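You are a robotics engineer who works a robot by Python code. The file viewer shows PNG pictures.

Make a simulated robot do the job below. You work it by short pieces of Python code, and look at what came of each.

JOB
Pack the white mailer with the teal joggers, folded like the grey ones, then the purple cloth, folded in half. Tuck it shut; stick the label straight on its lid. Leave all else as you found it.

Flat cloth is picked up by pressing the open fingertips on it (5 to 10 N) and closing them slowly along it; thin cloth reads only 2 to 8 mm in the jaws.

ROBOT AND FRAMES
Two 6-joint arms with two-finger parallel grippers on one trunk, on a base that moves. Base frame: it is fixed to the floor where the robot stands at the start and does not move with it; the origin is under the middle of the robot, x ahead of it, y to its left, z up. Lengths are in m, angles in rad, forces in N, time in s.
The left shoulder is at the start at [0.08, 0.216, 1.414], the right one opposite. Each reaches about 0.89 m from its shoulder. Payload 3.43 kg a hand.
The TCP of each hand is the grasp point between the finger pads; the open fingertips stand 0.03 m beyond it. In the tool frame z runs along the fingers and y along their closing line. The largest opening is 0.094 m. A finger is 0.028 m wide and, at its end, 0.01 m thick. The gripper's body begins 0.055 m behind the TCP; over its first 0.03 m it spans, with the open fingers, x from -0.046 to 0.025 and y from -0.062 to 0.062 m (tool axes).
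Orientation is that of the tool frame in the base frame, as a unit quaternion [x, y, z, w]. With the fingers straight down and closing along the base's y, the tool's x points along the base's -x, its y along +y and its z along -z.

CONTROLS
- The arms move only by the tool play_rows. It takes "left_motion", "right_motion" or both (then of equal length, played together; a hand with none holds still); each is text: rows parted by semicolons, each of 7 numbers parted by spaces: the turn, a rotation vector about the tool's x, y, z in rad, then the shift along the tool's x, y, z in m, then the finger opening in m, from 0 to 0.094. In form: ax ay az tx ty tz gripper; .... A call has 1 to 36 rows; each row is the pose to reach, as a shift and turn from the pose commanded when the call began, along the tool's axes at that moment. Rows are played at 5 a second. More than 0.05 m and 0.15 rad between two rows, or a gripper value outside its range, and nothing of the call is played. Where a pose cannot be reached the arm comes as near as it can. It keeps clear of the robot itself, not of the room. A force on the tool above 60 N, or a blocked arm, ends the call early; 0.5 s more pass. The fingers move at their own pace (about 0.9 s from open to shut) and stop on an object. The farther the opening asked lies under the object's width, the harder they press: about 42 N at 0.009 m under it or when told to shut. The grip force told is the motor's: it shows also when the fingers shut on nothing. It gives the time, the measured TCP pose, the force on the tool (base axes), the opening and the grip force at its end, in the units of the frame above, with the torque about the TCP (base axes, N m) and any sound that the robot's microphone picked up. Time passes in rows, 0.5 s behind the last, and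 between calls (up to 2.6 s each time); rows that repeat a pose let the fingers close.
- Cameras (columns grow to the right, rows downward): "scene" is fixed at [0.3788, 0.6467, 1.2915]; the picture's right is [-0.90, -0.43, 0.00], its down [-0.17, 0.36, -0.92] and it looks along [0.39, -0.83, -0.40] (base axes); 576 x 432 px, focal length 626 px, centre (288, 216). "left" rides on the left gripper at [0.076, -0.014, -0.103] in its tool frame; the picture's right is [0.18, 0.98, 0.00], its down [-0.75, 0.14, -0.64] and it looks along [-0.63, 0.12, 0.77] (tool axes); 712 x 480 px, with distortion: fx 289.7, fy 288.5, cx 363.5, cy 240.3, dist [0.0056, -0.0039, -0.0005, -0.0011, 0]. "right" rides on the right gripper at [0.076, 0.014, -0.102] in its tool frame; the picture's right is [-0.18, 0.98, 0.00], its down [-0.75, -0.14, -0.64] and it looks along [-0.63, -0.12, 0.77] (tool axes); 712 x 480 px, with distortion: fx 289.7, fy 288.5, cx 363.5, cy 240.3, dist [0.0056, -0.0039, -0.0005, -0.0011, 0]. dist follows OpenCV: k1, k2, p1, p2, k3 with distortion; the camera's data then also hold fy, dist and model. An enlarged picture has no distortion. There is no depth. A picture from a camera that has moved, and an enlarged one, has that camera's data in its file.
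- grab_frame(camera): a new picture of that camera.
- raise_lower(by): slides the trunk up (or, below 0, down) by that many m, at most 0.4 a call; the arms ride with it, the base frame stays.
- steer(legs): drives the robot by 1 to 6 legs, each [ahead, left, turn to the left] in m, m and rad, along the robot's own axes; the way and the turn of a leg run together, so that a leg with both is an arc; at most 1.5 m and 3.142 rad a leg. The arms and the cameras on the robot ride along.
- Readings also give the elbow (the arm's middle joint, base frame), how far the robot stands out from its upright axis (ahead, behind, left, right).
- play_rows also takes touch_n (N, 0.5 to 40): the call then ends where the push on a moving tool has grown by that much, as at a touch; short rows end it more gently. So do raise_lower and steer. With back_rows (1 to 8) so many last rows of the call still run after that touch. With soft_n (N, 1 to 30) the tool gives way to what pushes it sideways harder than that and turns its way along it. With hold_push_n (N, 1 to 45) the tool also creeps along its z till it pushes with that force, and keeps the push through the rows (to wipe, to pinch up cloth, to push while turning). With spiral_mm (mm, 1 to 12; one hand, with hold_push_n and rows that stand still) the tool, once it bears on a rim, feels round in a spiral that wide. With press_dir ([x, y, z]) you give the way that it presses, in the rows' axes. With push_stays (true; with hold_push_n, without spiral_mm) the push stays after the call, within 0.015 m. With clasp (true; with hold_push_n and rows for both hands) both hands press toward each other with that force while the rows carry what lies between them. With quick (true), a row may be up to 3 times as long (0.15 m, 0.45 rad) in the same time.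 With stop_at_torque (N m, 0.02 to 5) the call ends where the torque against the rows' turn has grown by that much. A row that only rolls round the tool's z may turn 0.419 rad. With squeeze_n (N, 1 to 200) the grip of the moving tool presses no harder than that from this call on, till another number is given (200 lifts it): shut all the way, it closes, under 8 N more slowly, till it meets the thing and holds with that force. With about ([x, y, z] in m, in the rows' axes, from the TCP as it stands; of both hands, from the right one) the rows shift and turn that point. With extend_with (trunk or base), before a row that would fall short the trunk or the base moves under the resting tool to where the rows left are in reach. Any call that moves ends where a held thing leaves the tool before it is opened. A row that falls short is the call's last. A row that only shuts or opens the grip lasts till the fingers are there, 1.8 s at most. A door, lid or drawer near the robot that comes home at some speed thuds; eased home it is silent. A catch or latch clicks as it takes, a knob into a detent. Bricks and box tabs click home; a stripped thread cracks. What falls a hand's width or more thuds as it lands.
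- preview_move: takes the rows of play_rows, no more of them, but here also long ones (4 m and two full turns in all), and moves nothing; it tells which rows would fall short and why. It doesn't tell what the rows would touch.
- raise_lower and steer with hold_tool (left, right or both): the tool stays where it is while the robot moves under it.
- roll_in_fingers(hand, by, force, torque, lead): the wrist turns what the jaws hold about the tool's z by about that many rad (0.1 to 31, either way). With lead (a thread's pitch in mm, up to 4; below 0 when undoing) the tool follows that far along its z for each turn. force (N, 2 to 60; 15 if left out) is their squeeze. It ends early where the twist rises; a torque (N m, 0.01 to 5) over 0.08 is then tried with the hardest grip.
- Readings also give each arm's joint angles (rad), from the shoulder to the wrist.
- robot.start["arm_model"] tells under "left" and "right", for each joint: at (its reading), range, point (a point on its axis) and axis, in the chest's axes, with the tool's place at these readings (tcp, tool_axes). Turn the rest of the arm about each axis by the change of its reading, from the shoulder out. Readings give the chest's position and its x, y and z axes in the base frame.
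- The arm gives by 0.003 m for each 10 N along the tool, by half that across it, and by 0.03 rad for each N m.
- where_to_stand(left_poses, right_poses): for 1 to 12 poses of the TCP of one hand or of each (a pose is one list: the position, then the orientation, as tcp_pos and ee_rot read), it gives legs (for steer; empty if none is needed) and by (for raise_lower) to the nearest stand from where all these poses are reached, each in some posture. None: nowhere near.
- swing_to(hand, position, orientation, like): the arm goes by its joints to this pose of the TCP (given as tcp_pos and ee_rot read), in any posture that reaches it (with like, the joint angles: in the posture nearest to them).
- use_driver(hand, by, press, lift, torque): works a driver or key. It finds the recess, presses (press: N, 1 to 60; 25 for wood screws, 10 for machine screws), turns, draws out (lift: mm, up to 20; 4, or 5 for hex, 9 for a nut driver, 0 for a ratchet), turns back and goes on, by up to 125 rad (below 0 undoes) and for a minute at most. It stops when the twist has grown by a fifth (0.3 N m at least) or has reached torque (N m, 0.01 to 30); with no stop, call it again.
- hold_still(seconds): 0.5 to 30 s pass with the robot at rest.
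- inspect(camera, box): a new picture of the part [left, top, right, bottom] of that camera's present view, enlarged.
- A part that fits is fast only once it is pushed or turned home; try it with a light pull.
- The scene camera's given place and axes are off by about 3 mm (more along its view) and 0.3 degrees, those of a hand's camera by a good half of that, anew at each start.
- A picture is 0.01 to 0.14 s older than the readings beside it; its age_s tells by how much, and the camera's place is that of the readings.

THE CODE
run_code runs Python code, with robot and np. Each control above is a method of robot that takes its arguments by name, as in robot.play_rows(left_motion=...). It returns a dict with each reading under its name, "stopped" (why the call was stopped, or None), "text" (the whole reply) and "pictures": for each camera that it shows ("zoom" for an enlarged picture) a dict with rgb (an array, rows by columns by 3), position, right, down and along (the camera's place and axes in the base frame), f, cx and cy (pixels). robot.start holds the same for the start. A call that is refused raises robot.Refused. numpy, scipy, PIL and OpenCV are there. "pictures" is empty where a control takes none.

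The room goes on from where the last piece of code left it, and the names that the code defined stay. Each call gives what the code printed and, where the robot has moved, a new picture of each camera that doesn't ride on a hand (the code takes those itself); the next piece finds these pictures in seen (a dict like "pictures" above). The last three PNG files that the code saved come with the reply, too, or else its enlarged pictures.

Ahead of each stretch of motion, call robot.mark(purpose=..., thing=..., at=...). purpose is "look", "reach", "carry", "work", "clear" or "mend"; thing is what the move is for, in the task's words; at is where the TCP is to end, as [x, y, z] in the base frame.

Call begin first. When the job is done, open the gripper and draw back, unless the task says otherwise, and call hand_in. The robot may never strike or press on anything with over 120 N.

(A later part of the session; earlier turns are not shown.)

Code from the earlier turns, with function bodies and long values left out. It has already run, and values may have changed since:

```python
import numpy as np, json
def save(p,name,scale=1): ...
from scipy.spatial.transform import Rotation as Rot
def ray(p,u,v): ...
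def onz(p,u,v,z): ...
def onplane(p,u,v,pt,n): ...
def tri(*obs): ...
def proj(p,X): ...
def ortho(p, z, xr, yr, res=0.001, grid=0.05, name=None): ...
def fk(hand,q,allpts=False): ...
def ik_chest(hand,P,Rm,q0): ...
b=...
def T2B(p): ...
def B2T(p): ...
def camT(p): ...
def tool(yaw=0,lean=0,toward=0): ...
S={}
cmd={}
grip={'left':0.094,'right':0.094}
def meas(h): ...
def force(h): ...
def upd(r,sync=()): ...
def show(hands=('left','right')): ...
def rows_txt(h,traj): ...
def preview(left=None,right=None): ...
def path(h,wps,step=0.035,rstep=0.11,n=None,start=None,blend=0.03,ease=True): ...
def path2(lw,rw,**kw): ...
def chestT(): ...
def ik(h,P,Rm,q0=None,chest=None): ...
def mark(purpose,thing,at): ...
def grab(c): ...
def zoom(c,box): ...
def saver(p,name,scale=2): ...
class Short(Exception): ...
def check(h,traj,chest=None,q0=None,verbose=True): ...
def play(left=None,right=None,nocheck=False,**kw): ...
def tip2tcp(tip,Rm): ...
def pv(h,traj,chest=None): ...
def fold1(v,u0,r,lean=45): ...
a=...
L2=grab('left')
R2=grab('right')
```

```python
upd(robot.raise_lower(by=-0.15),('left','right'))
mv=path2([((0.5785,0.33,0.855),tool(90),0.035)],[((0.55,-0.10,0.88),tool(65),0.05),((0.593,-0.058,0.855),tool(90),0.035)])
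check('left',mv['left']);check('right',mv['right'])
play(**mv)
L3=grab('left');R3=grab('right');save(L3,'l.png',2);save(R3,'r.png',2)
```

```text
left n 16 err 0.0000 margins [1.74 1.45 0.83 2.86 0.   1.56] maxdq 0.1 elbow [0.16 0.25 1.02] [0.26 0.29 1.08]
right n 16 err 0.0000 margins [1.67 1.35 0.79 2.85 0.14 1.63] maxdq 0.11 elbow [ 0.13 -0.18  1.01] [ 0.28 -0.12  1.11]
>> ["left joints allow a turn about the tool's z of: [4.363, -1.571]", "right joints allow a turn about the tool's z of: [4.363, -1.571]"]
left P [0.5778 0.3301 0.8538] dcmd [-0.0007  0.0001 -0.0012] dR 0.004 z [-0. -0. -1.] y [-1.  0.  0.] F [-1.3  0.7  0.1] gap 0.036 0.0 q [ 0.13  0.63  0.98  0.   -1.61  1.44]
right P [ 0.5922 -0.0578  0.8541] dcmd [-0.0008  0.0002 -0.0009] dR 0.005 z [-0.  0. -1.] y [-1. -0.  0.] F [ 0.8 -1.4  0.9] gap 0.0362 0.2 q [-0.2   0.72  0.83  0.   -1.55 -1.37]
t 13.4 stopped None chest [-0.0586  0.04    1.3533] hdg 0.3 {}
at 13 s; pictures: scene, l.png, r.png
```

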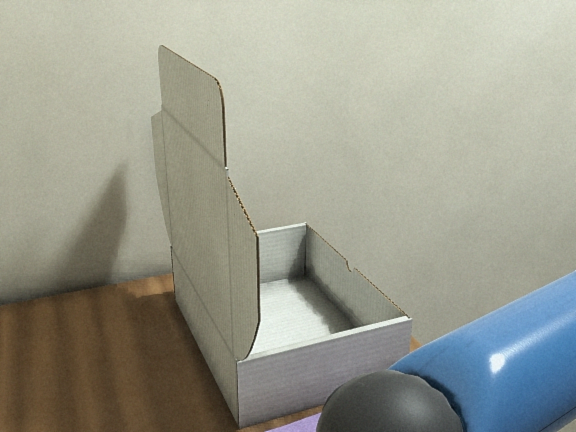

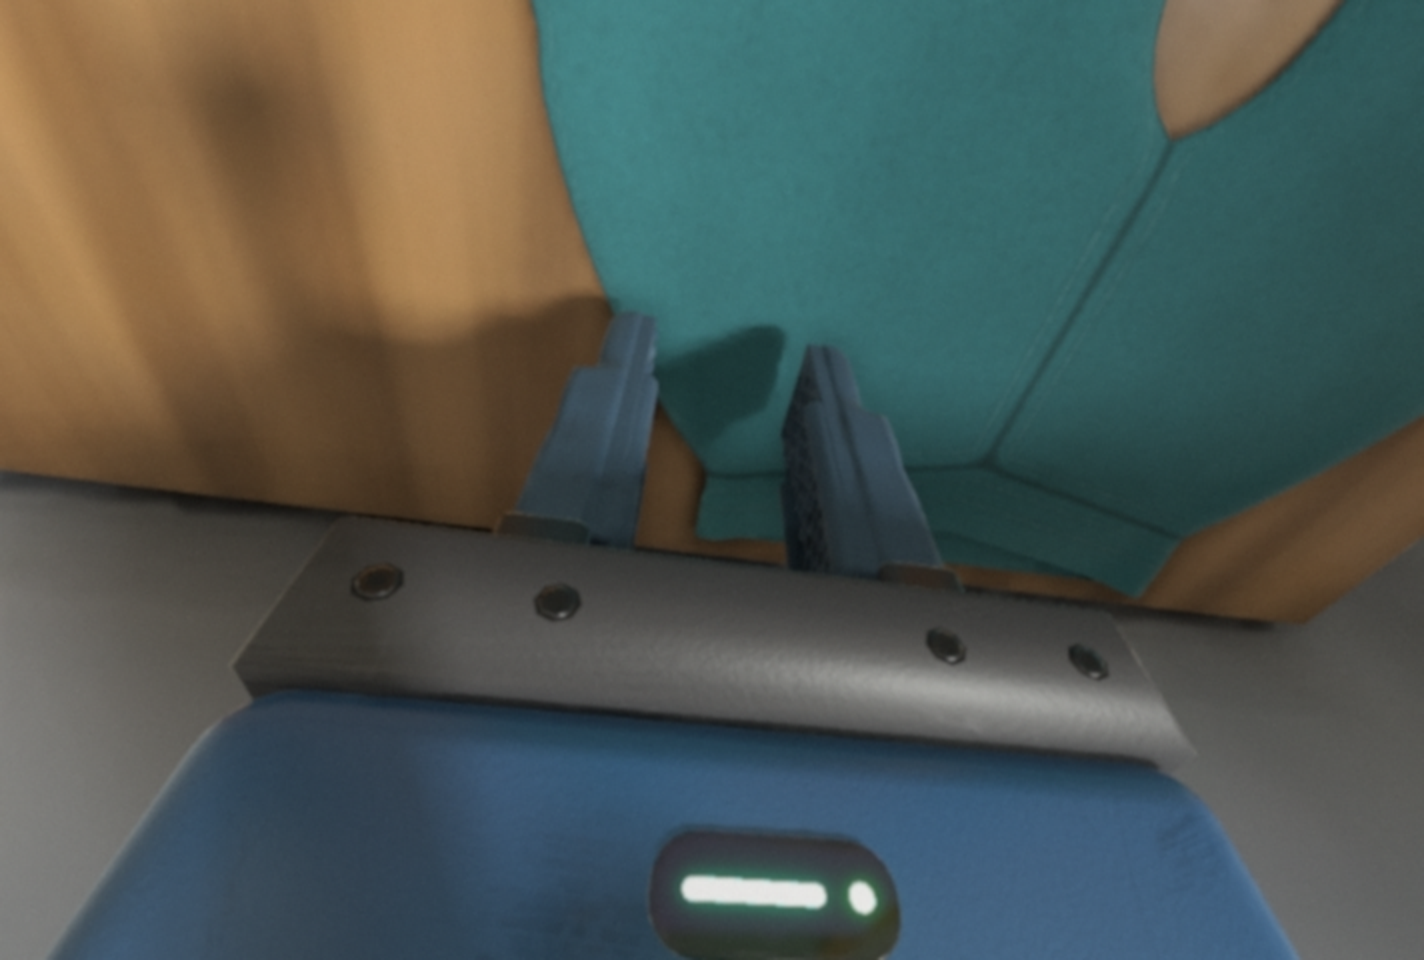

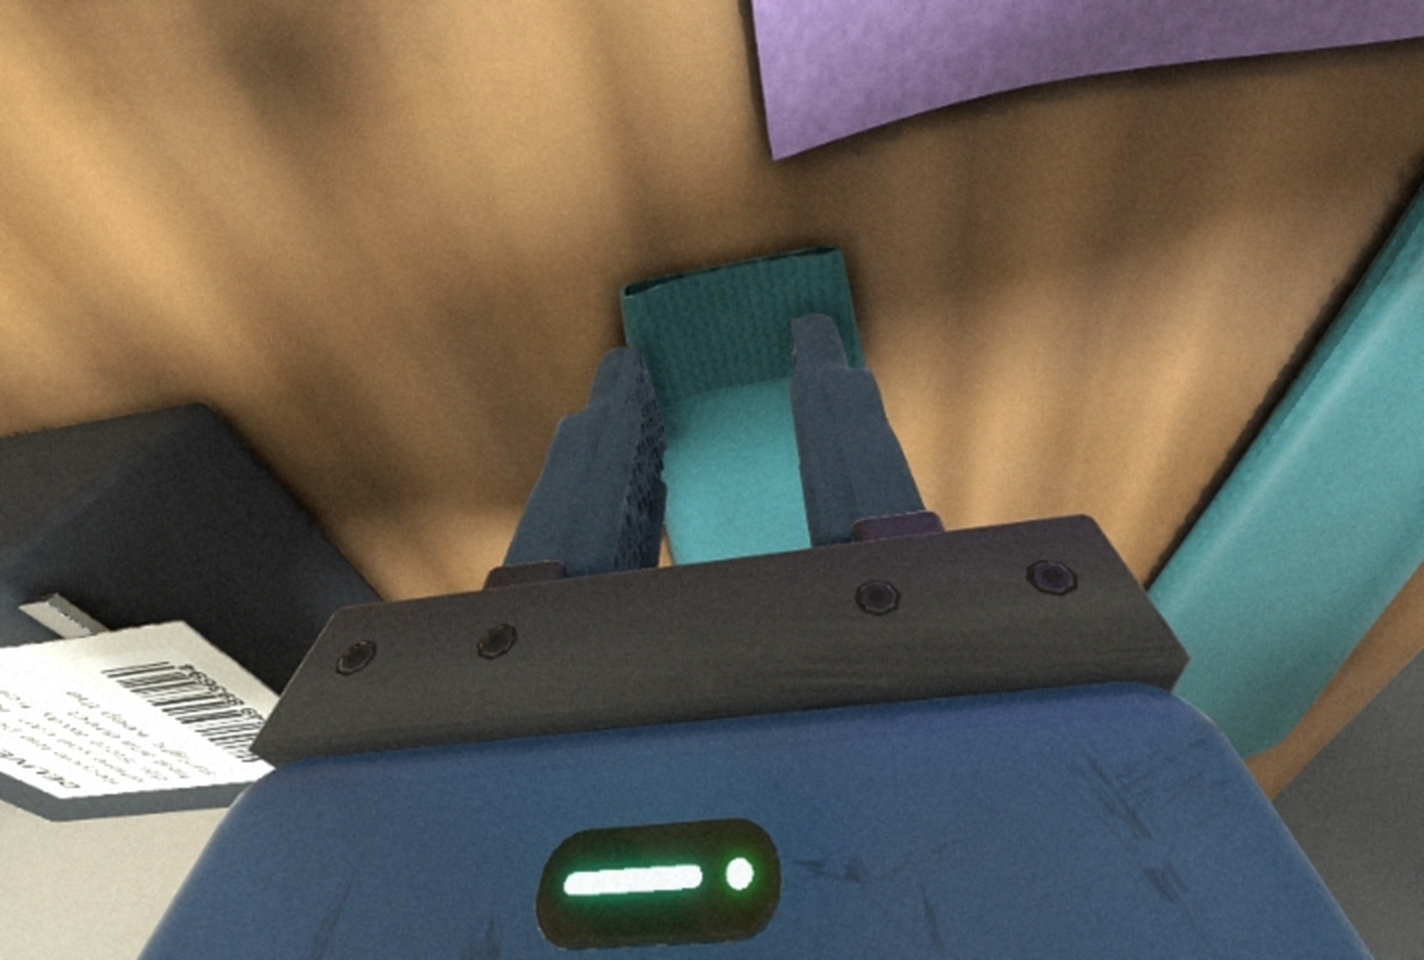

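```python
def still(h,n,g=None): return [(cmd[h][0].copy(),cmd[h][1],grip[h] if g is None else g)]*n
play(**path2([((0.5785,0.33,0.838),)],[((0.593,-0.058,0.838),)],n=2))
play(left=still('left',6),right=still('right',6),hold_push_n=7)
L4=grab('left');R4=grab('right')
a=zoom('left',[260,100,470,270]);b=zoom('right',[260,100,470,270]);save(a,'l.png',1.5);save(b,'r.png',1.5)
```

```text
Traceback (most recent call last):
  File "code15", line 3, in <module>
    play(**path2([((0.5785,0.33,0.838),)],[((0.593,-0.058,0.838),)],n=2))
           ~~~~~^^^^^^^^^^^^^^^^^^^^^^^^^^^^^^^^^^^^^^^^^^^^^^^^^^^^^^^^
  File "code5", line 80, in path2
    return dict(left=path('left',lw,n=n,**kw),right=path('right',rw,n=n,**kw))
                     ~~~~^^^^^^^^^^^^^^^^^^^^
TypeError: path() got multiple values for keyword argument 'n'
at 13 s; pictures: none, as the robot has not moved
```

```python
def path2(lw,rw,n=None,**kw):
    if n is None: n=max(len(path('left',lw,**kw)),len(path('right',rw,**kw)))
    return dict(left=path('left',lw,n=n,**kw),right=path('right',rw,n=n,**kw))
play(**path2([((0.5785,0.33,0.838),)],[((0.593,-0.058,0.838),)],n=2))
play(left=still('left',6),right=still('right',6),hold_push_n=7)
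L4=grab('left');R4=grab('right')
a=zoom('left',[260,100,470,270]);b=zoom('right',[260,100,470,270]);save(a,'l.png',1.5);save(b,'r.png',1.5)
```

```text
>> ["left joints allow a turn about the tool's z of: [4.363, -1.571]", "right joints allow a turn about the tool's z of: [4.363, -1.571]"]
left P [0.5773 0.3307 0.8366] dcmd [-0.0012  0.0007 -0.0014] dR 0.004 z [-0. -0. -1.] y [-1.  0.  0.] F [-0.2  1.1  0.3] gap 0.036 0.0 q [ 0.13  0.64  0.92  0.   -1.56  1.44]
right P [ 0.593  -0.0576  0.8371] dcmd [-0.      0.0004 -0.0009] dR 0.005 z [-0.  0. -1.] y [-1.  0.  0.] F [ 1.8 -0.3  1.1] gap 0.0352 0.1 q [-0.2   0.74  0.74  0.   -1.48 -1.37]
t 14.7 stopped None chest [-0.0584  0.04    1.3533] hdg 0.3 {}
>> ['left_mean force: [-0.59, -1.41, 4.3]', 'right_mean force: [2.16, 1.91, 3.77]', "left joints allow a turn about the tool's z of: [4.363, -1.571]", "right joints allow a turn about the tool's z of: [4.363, -1.571]"]
left P [0.5778 0.3305 0.8316] dcmd [0. 0. 0.] dR 0.000 z [ 0. -0. -1.] y [-1.  0. -0.] F [-1.7  0.8  8.3] gap 0.036 0.1 q [ 0.13  0.65  0.88  0.   -1.53  1.44]
right P [ 0.5923 -0.0574  0.8325] dcmd [0. 0. 0.] dR 0.000 z [ 0.  0. -1.] y [-1. -0. -0.] F [ 3.  -0.4  7. ] gap 0.0352 0.1 q [-0.2   0.74  0.7   0.   -1.45 -1.37]
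t 16.6 stopped None chest [-0.0606  0.0398  1.3534] hdg 0.3 {}
at 17 s; pictures: scene, l.png, r.png
```

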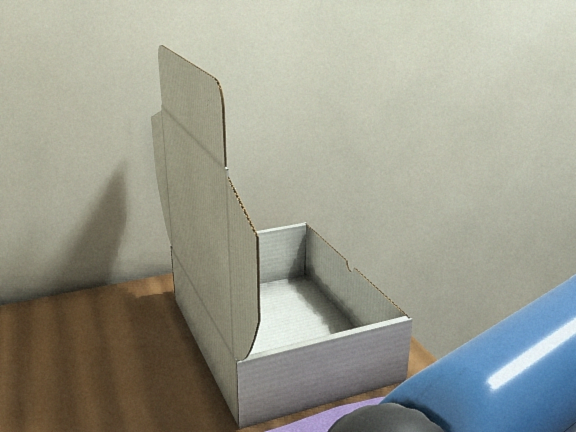

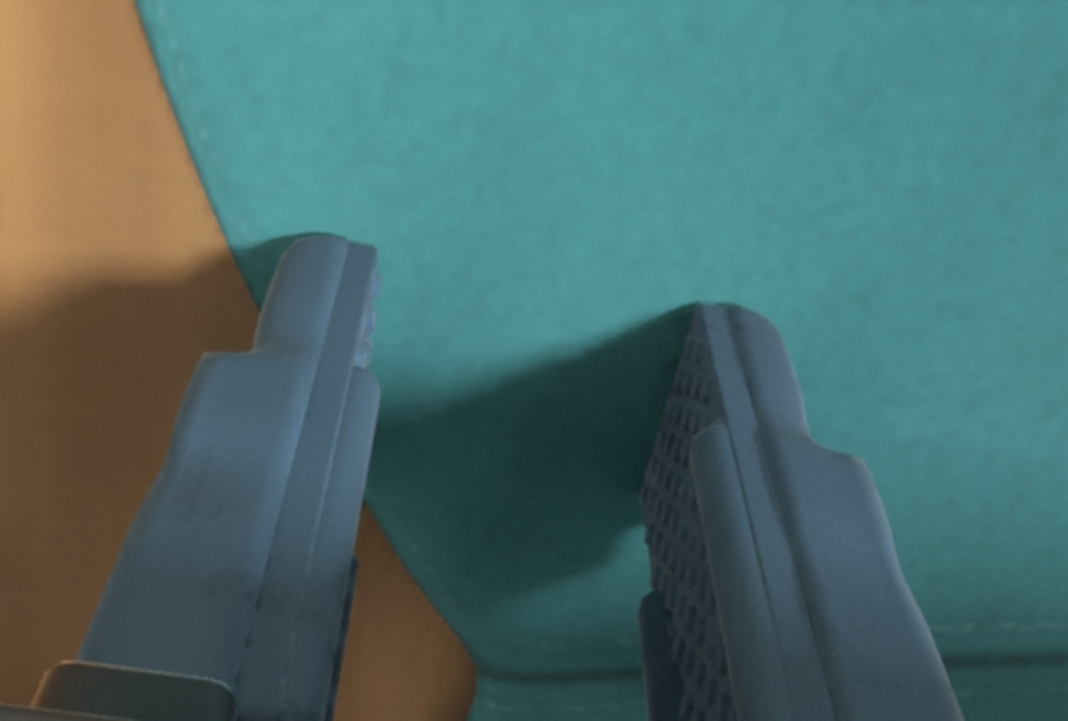

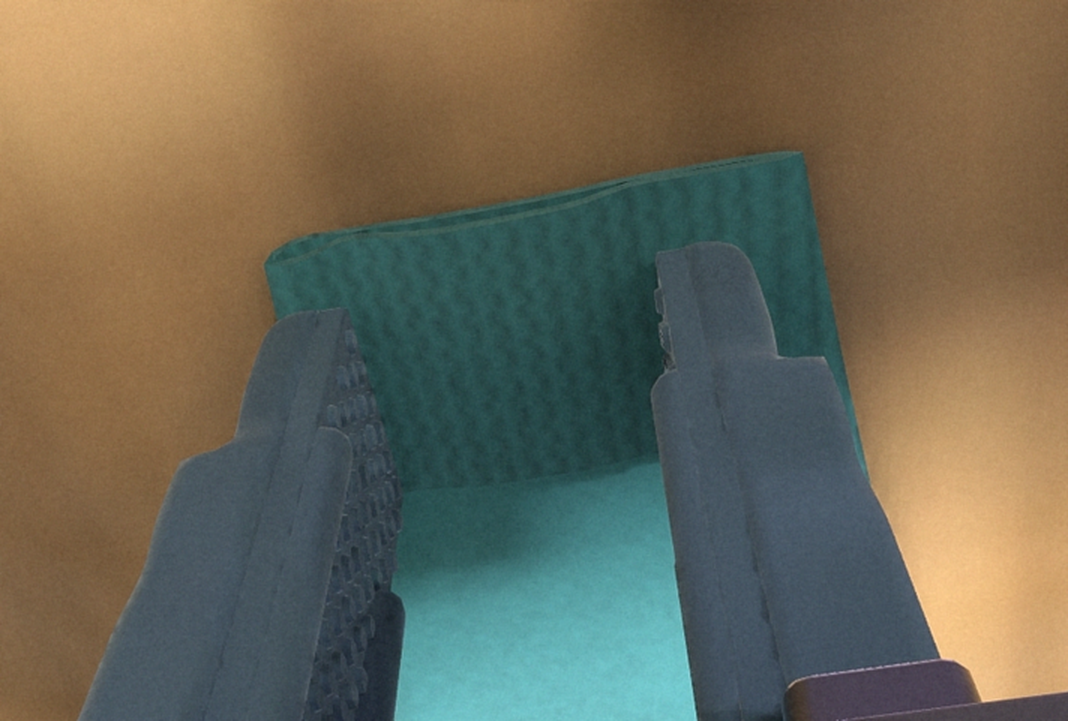

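```python
def pinch_rows(h,shift,n=8,extra=2):
    P,Rm=cmd[h];g0=grip[h]
    tr=[(P+np.array(shift)*k/n,Rm,g0*(1-k/n)) for k in range(1,n+1)]
    return tr+[tr[-1]]*extra
play(left=pinch_rows('left',(-0.012,0,0)),right=pinch_rows('right',(-0.012,0,0)),hold_push_n=7)
a=zoom('left',[260,100,470,270]);b=zoom('right',[260,100,470,270]);save(a,'l.png',1.5);save(b,'r.png',1.5)
```

```text
>> ['left_mean force: [2.27, 0.56, 6.62]', 'right_mean force: [2.9, 3.12, 6.3]', "left joints allow a turn about the tool's z of: [4.363, -1.571]", "right joints allow a turn about the tool's z of: [4.363, -1.571]"]
left P [0.5671 0.3301 0.8317] dcmd [0. 0. 0.] dR 0.000 z [ 0. -0. -1.] y [-1.  0. -0.] F [ 1.6 -1.   5.6] gap 0.005 4.6 q [ 0.13  0.6   0.96  0.   -1.56  1.43]
right P [ 0.5821 -0.0571  0.8324] dcmd [0. 0. 0.] dR 0.000 z [ 0.01 -0.   -1.  ] y [-1.   -0.   -0.01] F [ 3.8 -0.6  8.8] gap 0.0043 11.2 q [-0.21  0.69  0.82 -0.   -1.5  -1.36]
t 18.8 stopped None chest [-0.06    0.0398  1.3533] hdg 0.3 {}
at 19 s; pictures: scene, l.png, r.png
```

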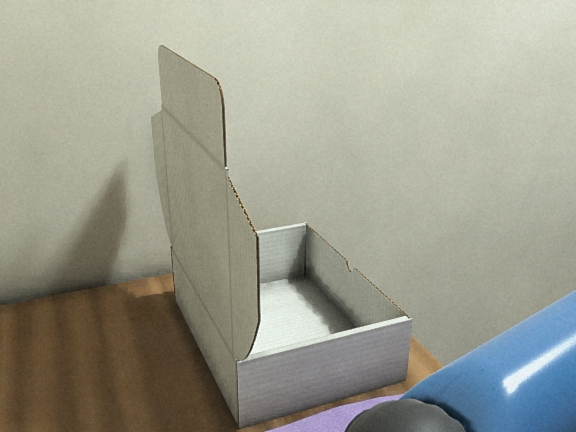

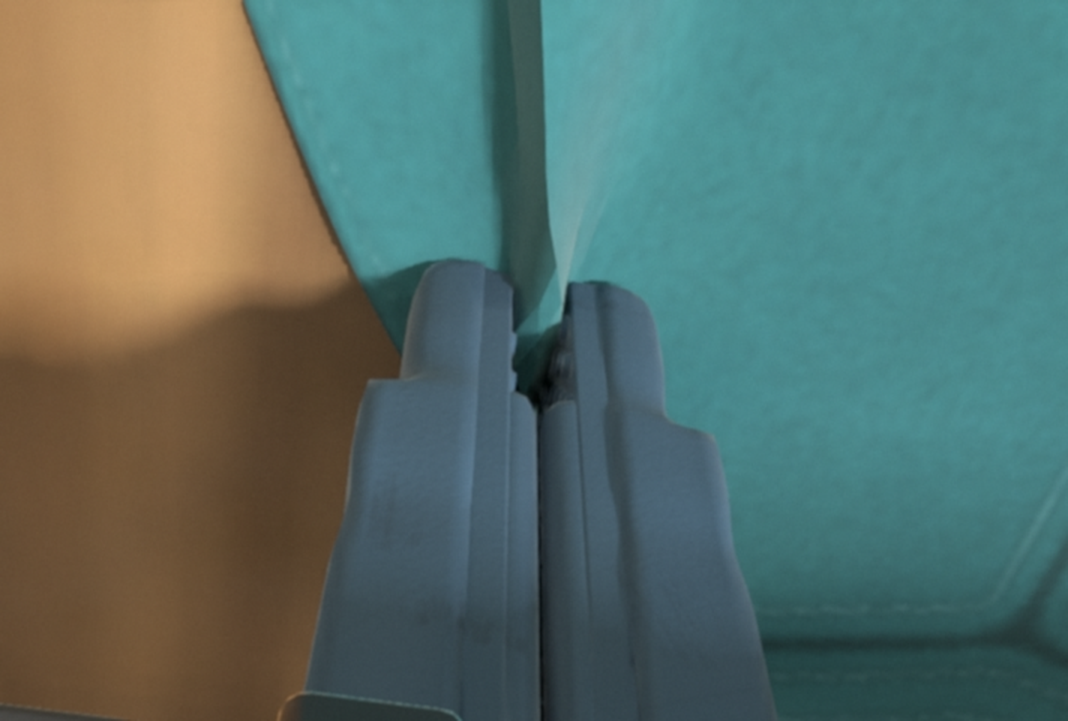

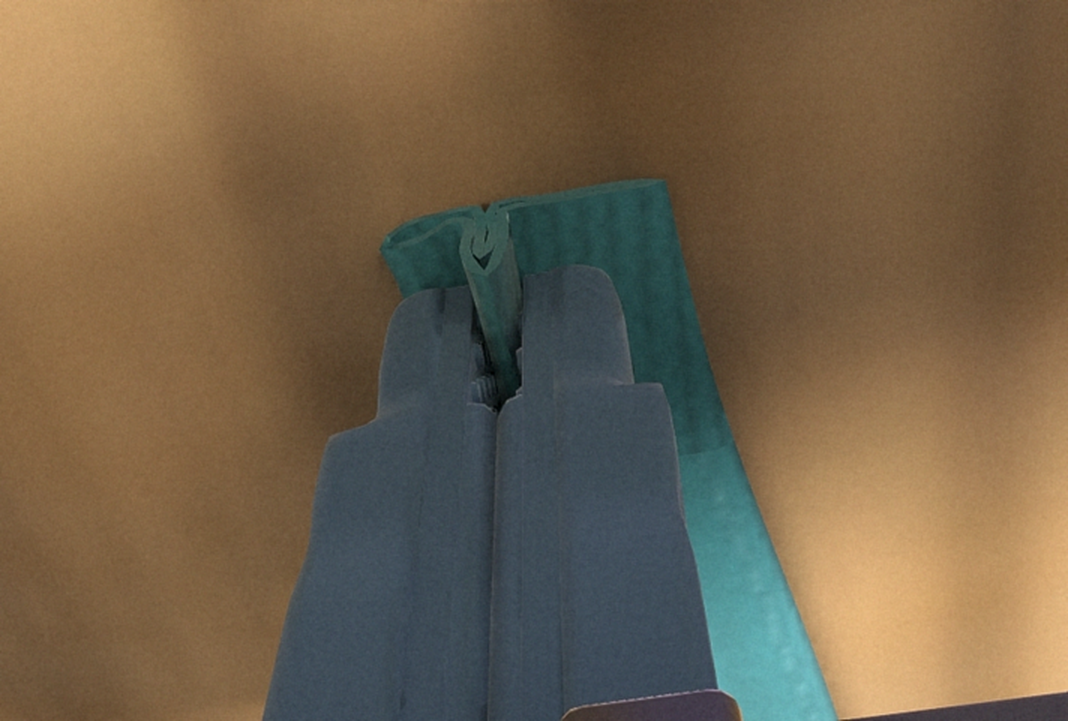

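```python
def arc1(c,v,r,a0,a1,n,zb=0.803,hs=0.92,lean=45):
    tr=[]
    for a in np.linspace(a0,a1,n+1)[1:]:
        Rm=tool(90,lean*min(1,a/150));ar=np.radians(a)
        tr.append((tip2tcp((c+r*np.cos(ar),v,zb+hs*r*np.sin(ar)),Rm),Rm,0))
    return tr
mark('work','teal joggers',(0.38,0.33,0.835))
tl=arc1(0.482,0.33,0.084,0,145,14);tr_=arc1(0.485,-0.058,0.096,0,145,14)
play(left=tl,right=tr_)
L5=grab('left');R5=grab('right');save(L5,'l.png',2);save(R5,'r.png',2)
```

```text
>> ["left joints allow a turn about the tool's z of: [4.189, -1.745]", "right joints allow a turn about the tool's z of: [4.014, -1.92]"]
left P [0.3904 0.3295 0.8647] dcmd [-0.0022 -0.0005 -0.0044] dR 0.007 z [ 0.69  0.01 -0.73] y [-0.73 -0.   -0.69] F [-1.3 -1.8 -2.2] gap 0.0035 41.9 q [ 0.3  -0.32  2.06  0.24 -1.01  1.22]
right P [ 0.3844 -0.0582  0.8724] dcmd [-0.0013 -0.0002 -0.003 ] dR 0.011 z [ 0.68  0.   -0.73] y [-0.73  0.   -0.68] F [ 0.5 -0.2 -0.4] gap 0.004 11.5 q [-0.48 -0.29  2.06 -0.36 -1.11 -1.03]
t 22.8 stopped None chest [-0.0583  0.0401  1.3533] hdg 0.3 {}
at 23 s; pictures: scene, l.png, r.png
```

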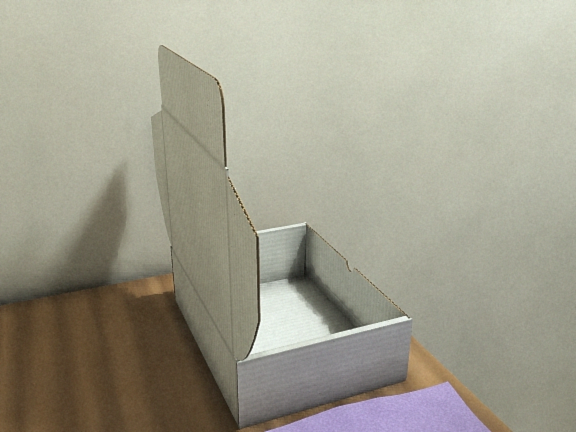

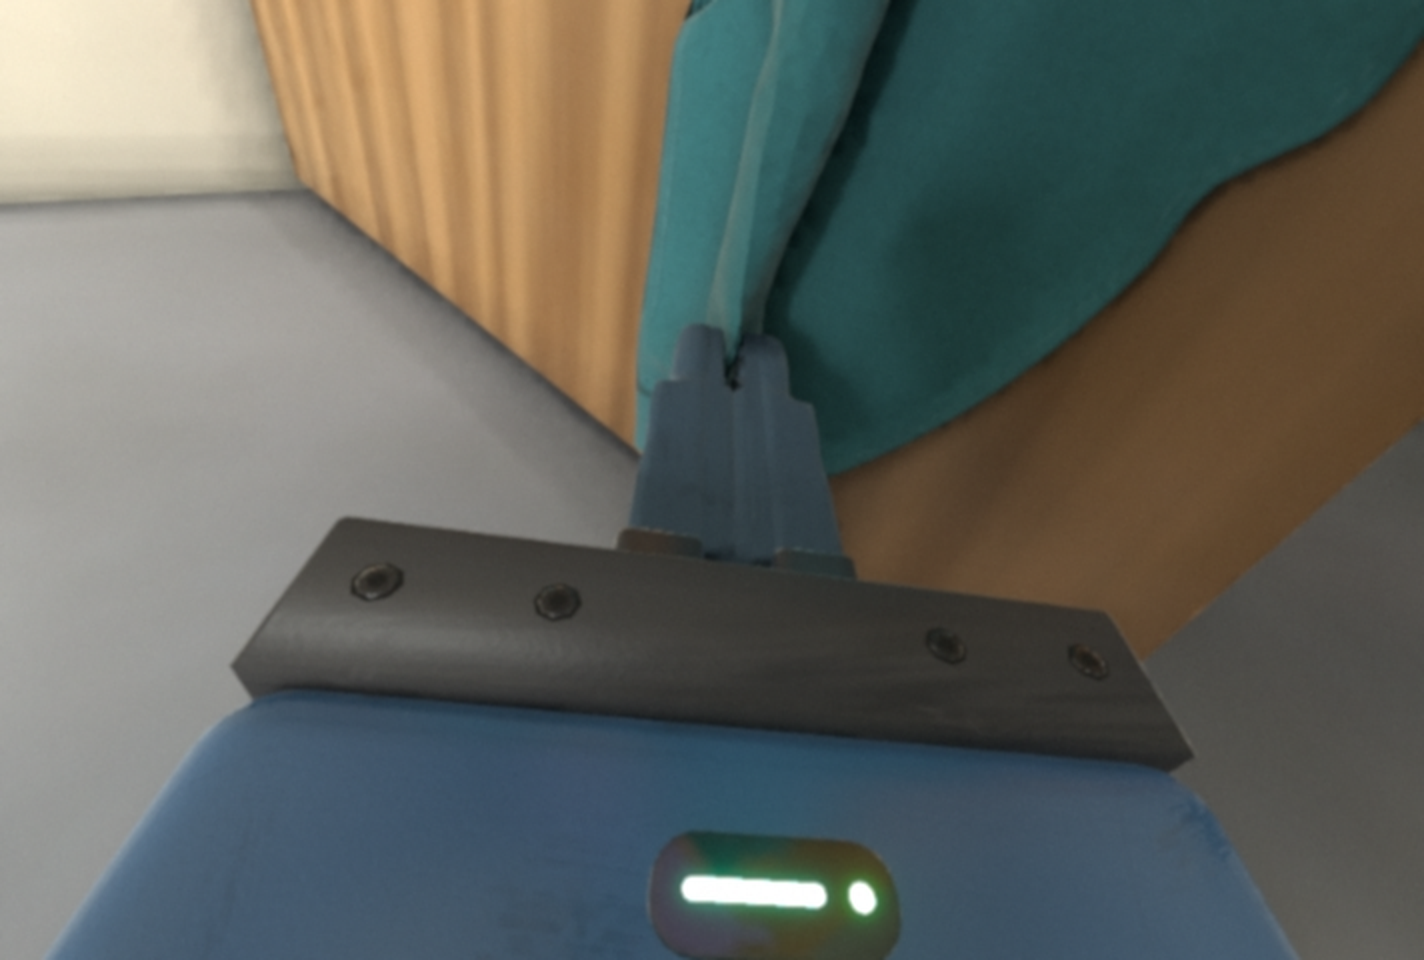

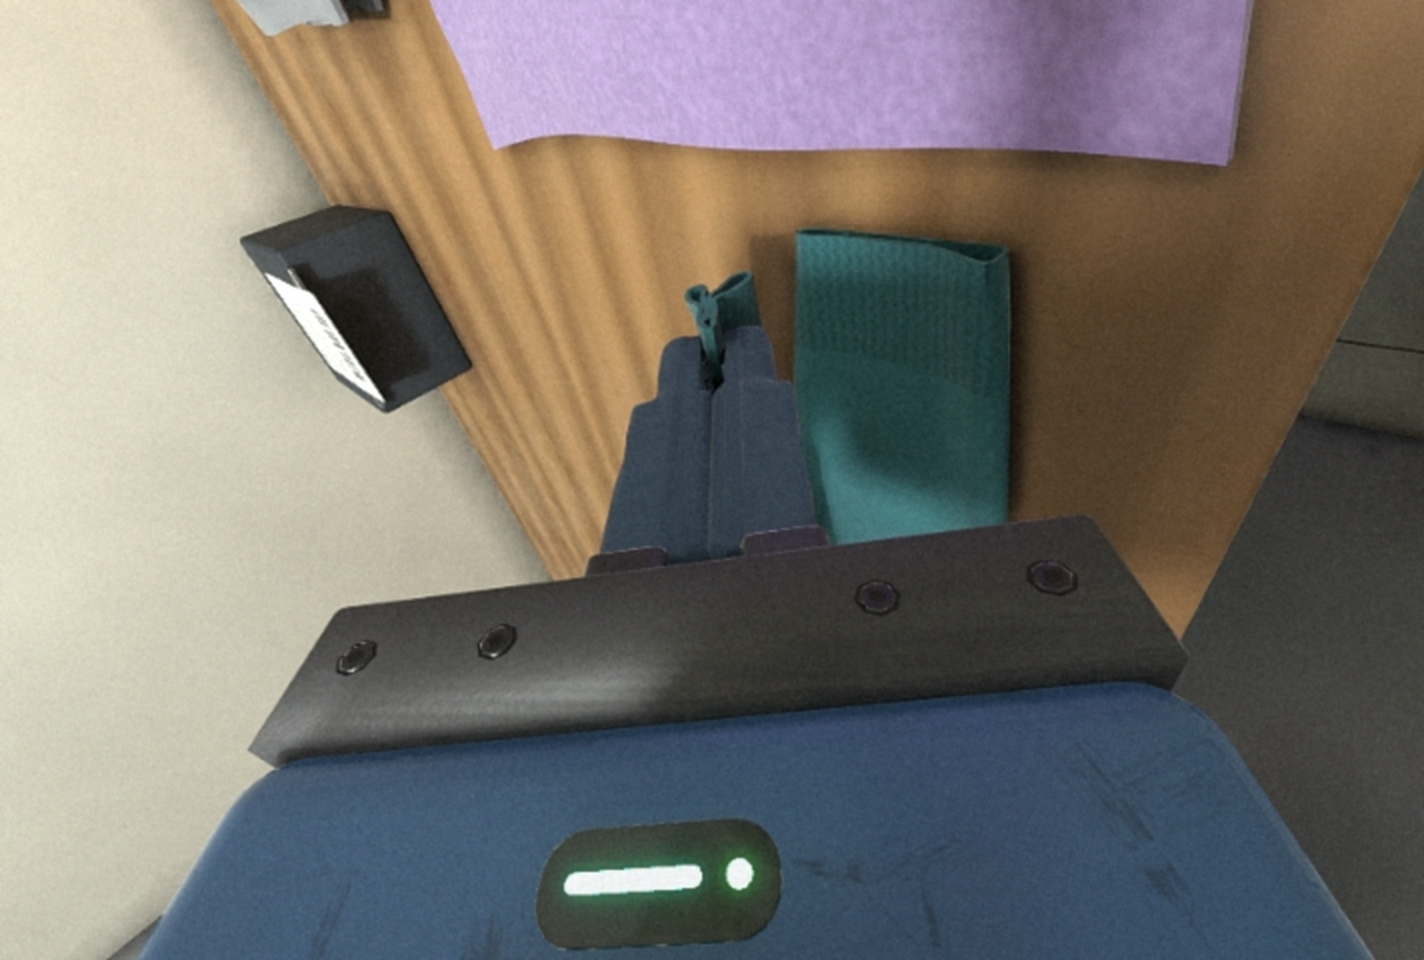

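```python
for uv in [(797,232),(1008,250),(1010,500),(800,400),(1226,163),(495,149)]: print(uv,onz(R5,uv[0]/2,uv[1]/2,0.805))
for uv in [(835,475),(1000,392),(1215,188),(1350,115)]: print(uv,onz(L5,uv[0]/2,uv[1]/2,0.803))
Re=tool(90,45)
for h in('left','right'): cmd[h]=meas(h)
mv=path2([(tip2tcp((0.408,0.33,0.826),Re),Re),(tip2tcp((0.401,0.33,0.816),Re),Re)],[(tip2tcp((0.408,-0.058,0.826),Re),Re),(tip2tcp((0.390,-0.058,0.817),Re),Re)],n=5,blend=0.008)
play(**mv)
L6=grab('left');R6=grab('right');save(L6,'l.png',2);save(R6,'r.png',2)
```

```text
(797, 232) [ 0.4133 -0.08    0.805 ]
(1008, 250) [ 0.3545 -0.0803  0.805 ]
(1010, 500) [ 0.3454 -0.0088  0.805 ]
(800, 400) [ 0.4202 -0.0212  0.805 ]
(1226, 163) [ 0.3207 -0.0979  0.805 ]
(495, 149) [ 0.5711 -0.103   0.805 ]
(835, 475) [0.3896 0.366  0.803 ]
(1000, 392) [0.3574 0.3152 0.803 ]
(1215, 188) [0.3426 0.263  0.803 ]
(1350, 115) [0.3321 0.2489 0.803 ]
>> ["left joints allow a turn about the tool's z of: [4.014, -1.745]", "right joints allow a turn about the tool's z of: [3.84, -2.094]"]
left P [0.3802 0.3299 0.8375] dcmd [ 0.0004 -0.0001  0.0003] dR 0.007 z [ 0.71 -0.01 -0.71] y [-0.71 -0.   -0.71] F [-2.5 -2.5 -1.6] gap 0.0035 41.3 q [ 0.33 -0.36  1.99  0.31 -0.9   1.13]
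right P [ 0.3687 -0.0584  0.8385] dcmd [-0.0001 -0.0004  0.0003] dR 0.005 z [ 0.7  -0.   -0.71] y [-0.71 -0.   -0.7 ] F [ 3.1 -0.2  0.6] gap 0.004 11.4 q [-0.52 -0.34  1.98 -0.44 -0.98 -0.92]
t 24.3 stopped None chest [-0.0588  0.04    1.3533] hdg 0.3 {}
at 24 s; pictures: scene, l.png, r.png
```

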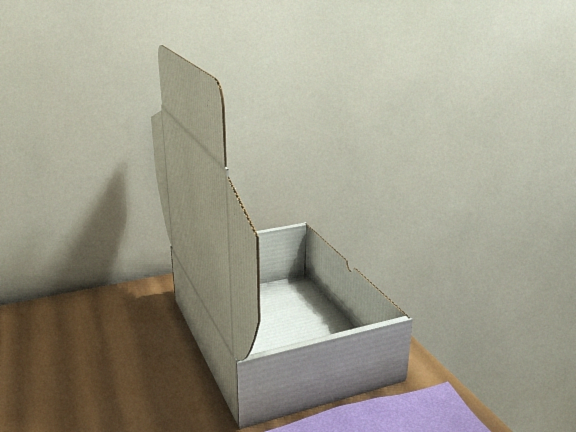

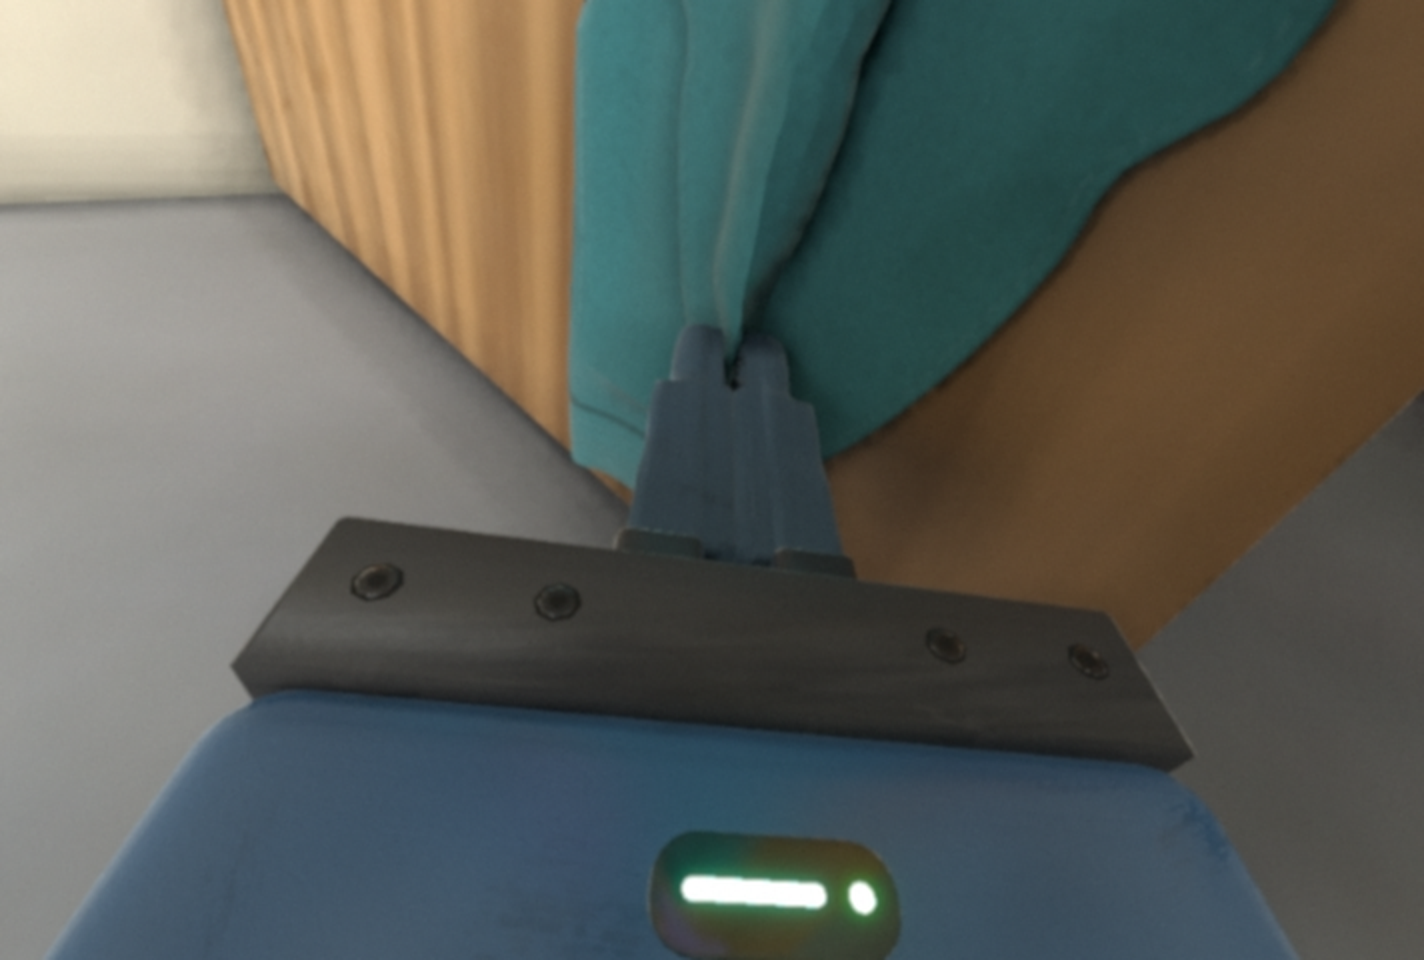

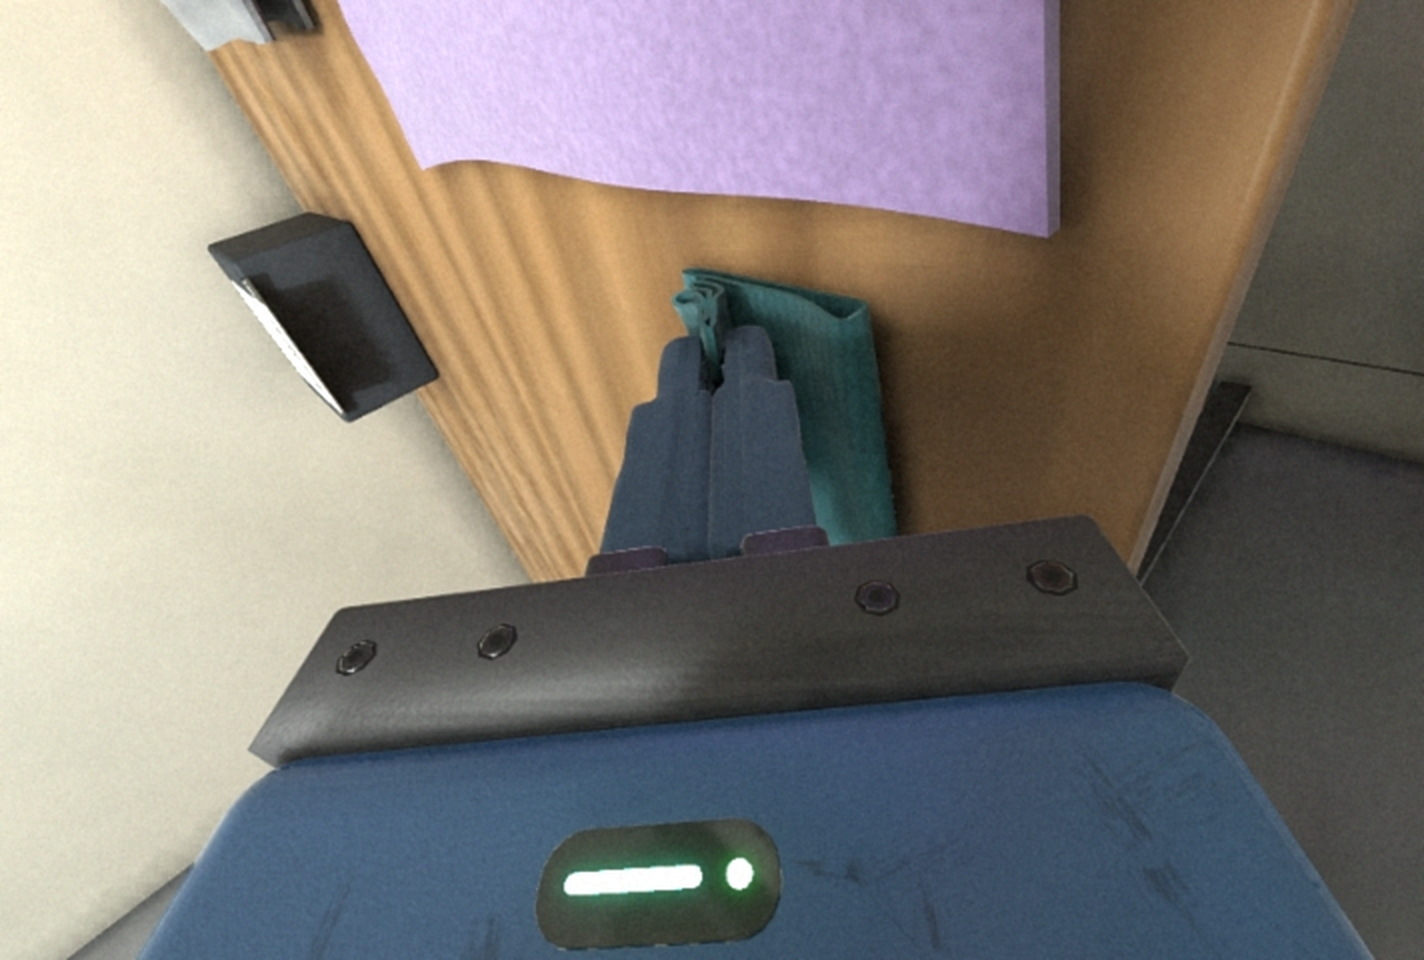

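```python
def release_rows(h,g,d,n=4):
    P,Rm=cmd[h];d=np.array(d,float)
    return [(P+d*(g-0.004)/2*k/n,Rm,0.004+(g-0.004)*k/n) for k in range(1,n+1)]
mark('clear','teal joggers',(0.36,0.33,0.88))
play(left=release_rows('left',0.05,-Re[:,1]),right=release_rows('right',0.05,-Re[:,1]))
L7=grab('left');R7=grab('right');save(L7,'l.png',2);save(R7,'r.png',2)
```

```text
>> ["left joints allow a turn about the tool's z of: [4.189, -1.745]", "right joints allow a turn about the tool's z of: [4.014, -1.92]"]
left P [0.3964 0.33   0.8537] dcmd [0.0003 0.     0.0002] dR 0.004 z [ 0.71 -0.   -0.71] y [-0.71  0.   -0.71] F [-0.9 -0.9 -2.6] gap 0.05 0.0 q [ 0.31 -0.31  2.    0.27 -0.95  1.18]
right P [ 0.3848 -0.0583  0.8538] dcmd [-0.0003 -0.0003 -0.0007] dR 0.004 z [ 0.71 -0.   -0.71] y [-0.71 -0.   -0.71] F [ 1.4 -2.3 -2.4] gap 0.0505 0.1 q [-0.49 -0.3   2.   -0.41 -1.01 -0.98]
t 25.6 stopped None chest [-0.0587  0.04    1.3533] hdg 0.3 {}
at 26 s; pictures: scene, l.png, r.png
```

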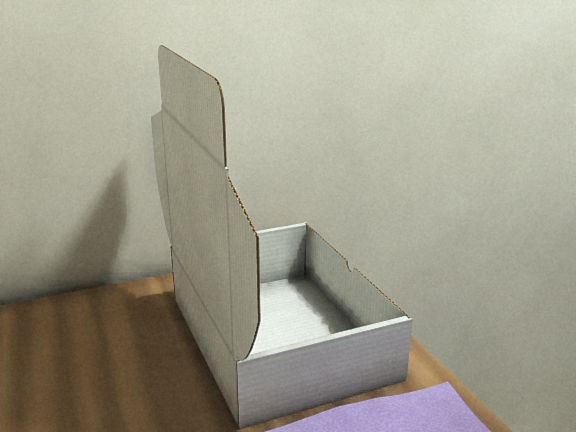

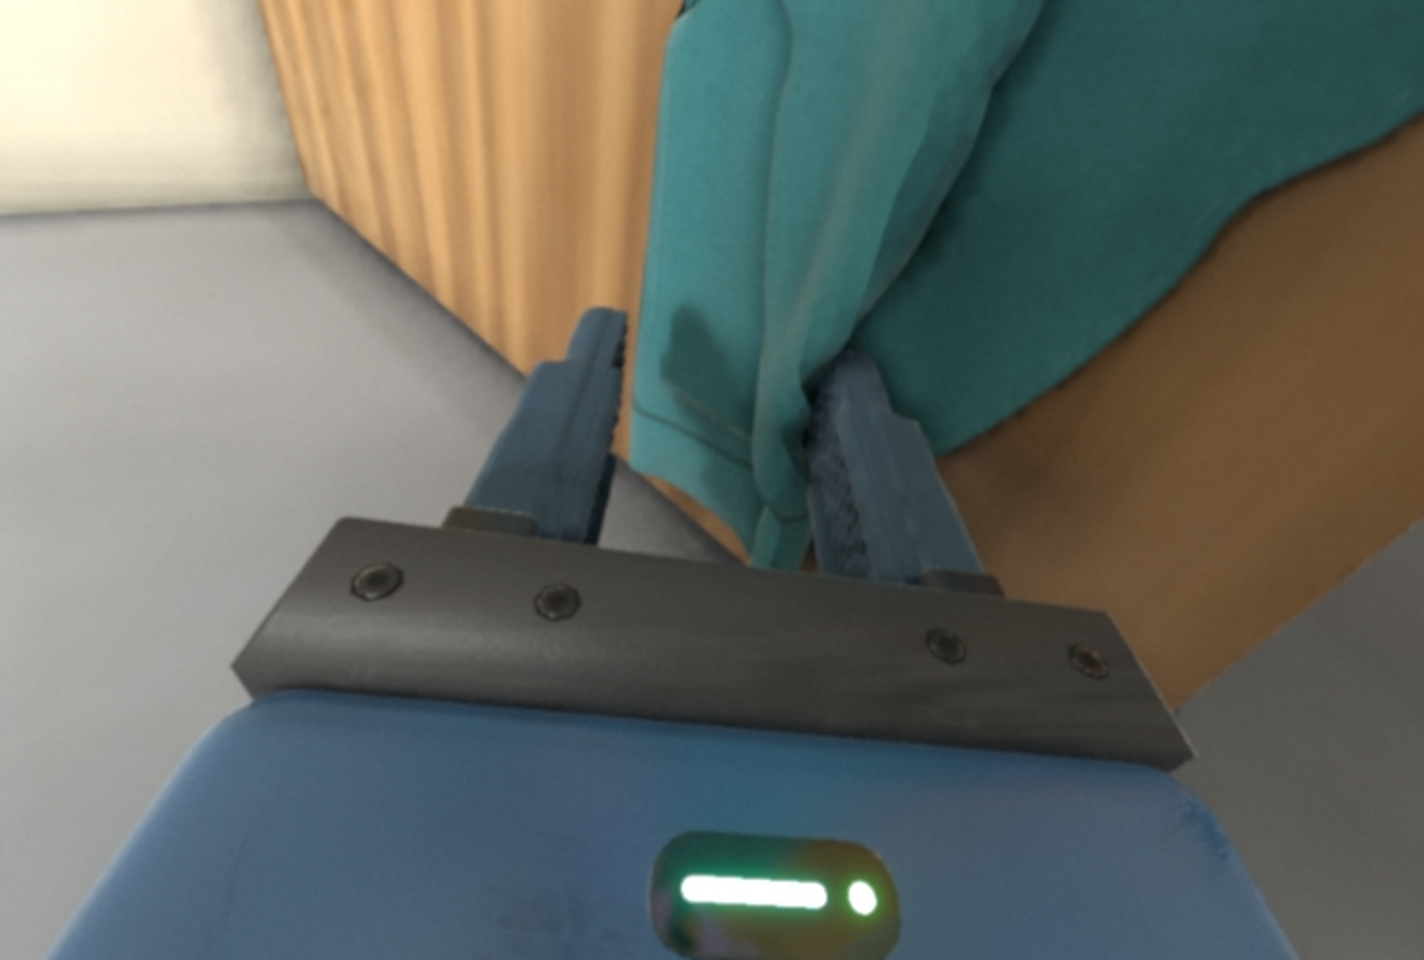

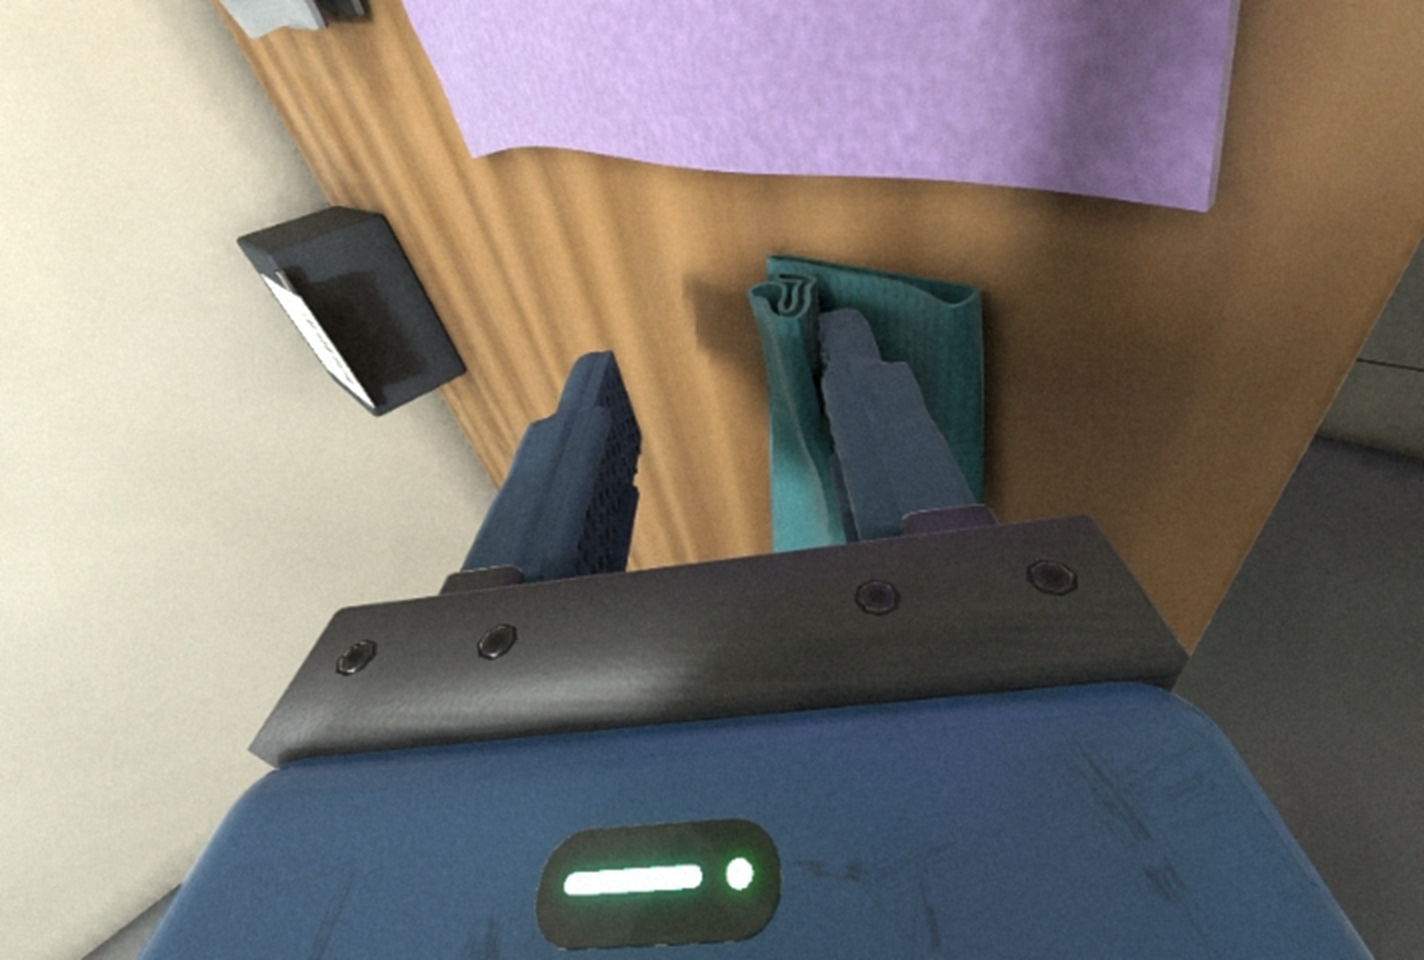

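```python
a=zoom('left',[300,130,480,290]);b=zoom('right',[350,110,470,190]);save(a,'l.png',1.7);save(b,'r.png',1.7)
ortho(L7,0.812,(0.3,0.52),(0.17,0.43),res=0.0003,grid=0.02,name='o1.png');
```

```text
at 26 s; pictures: l.png, r.png, o1.png
```

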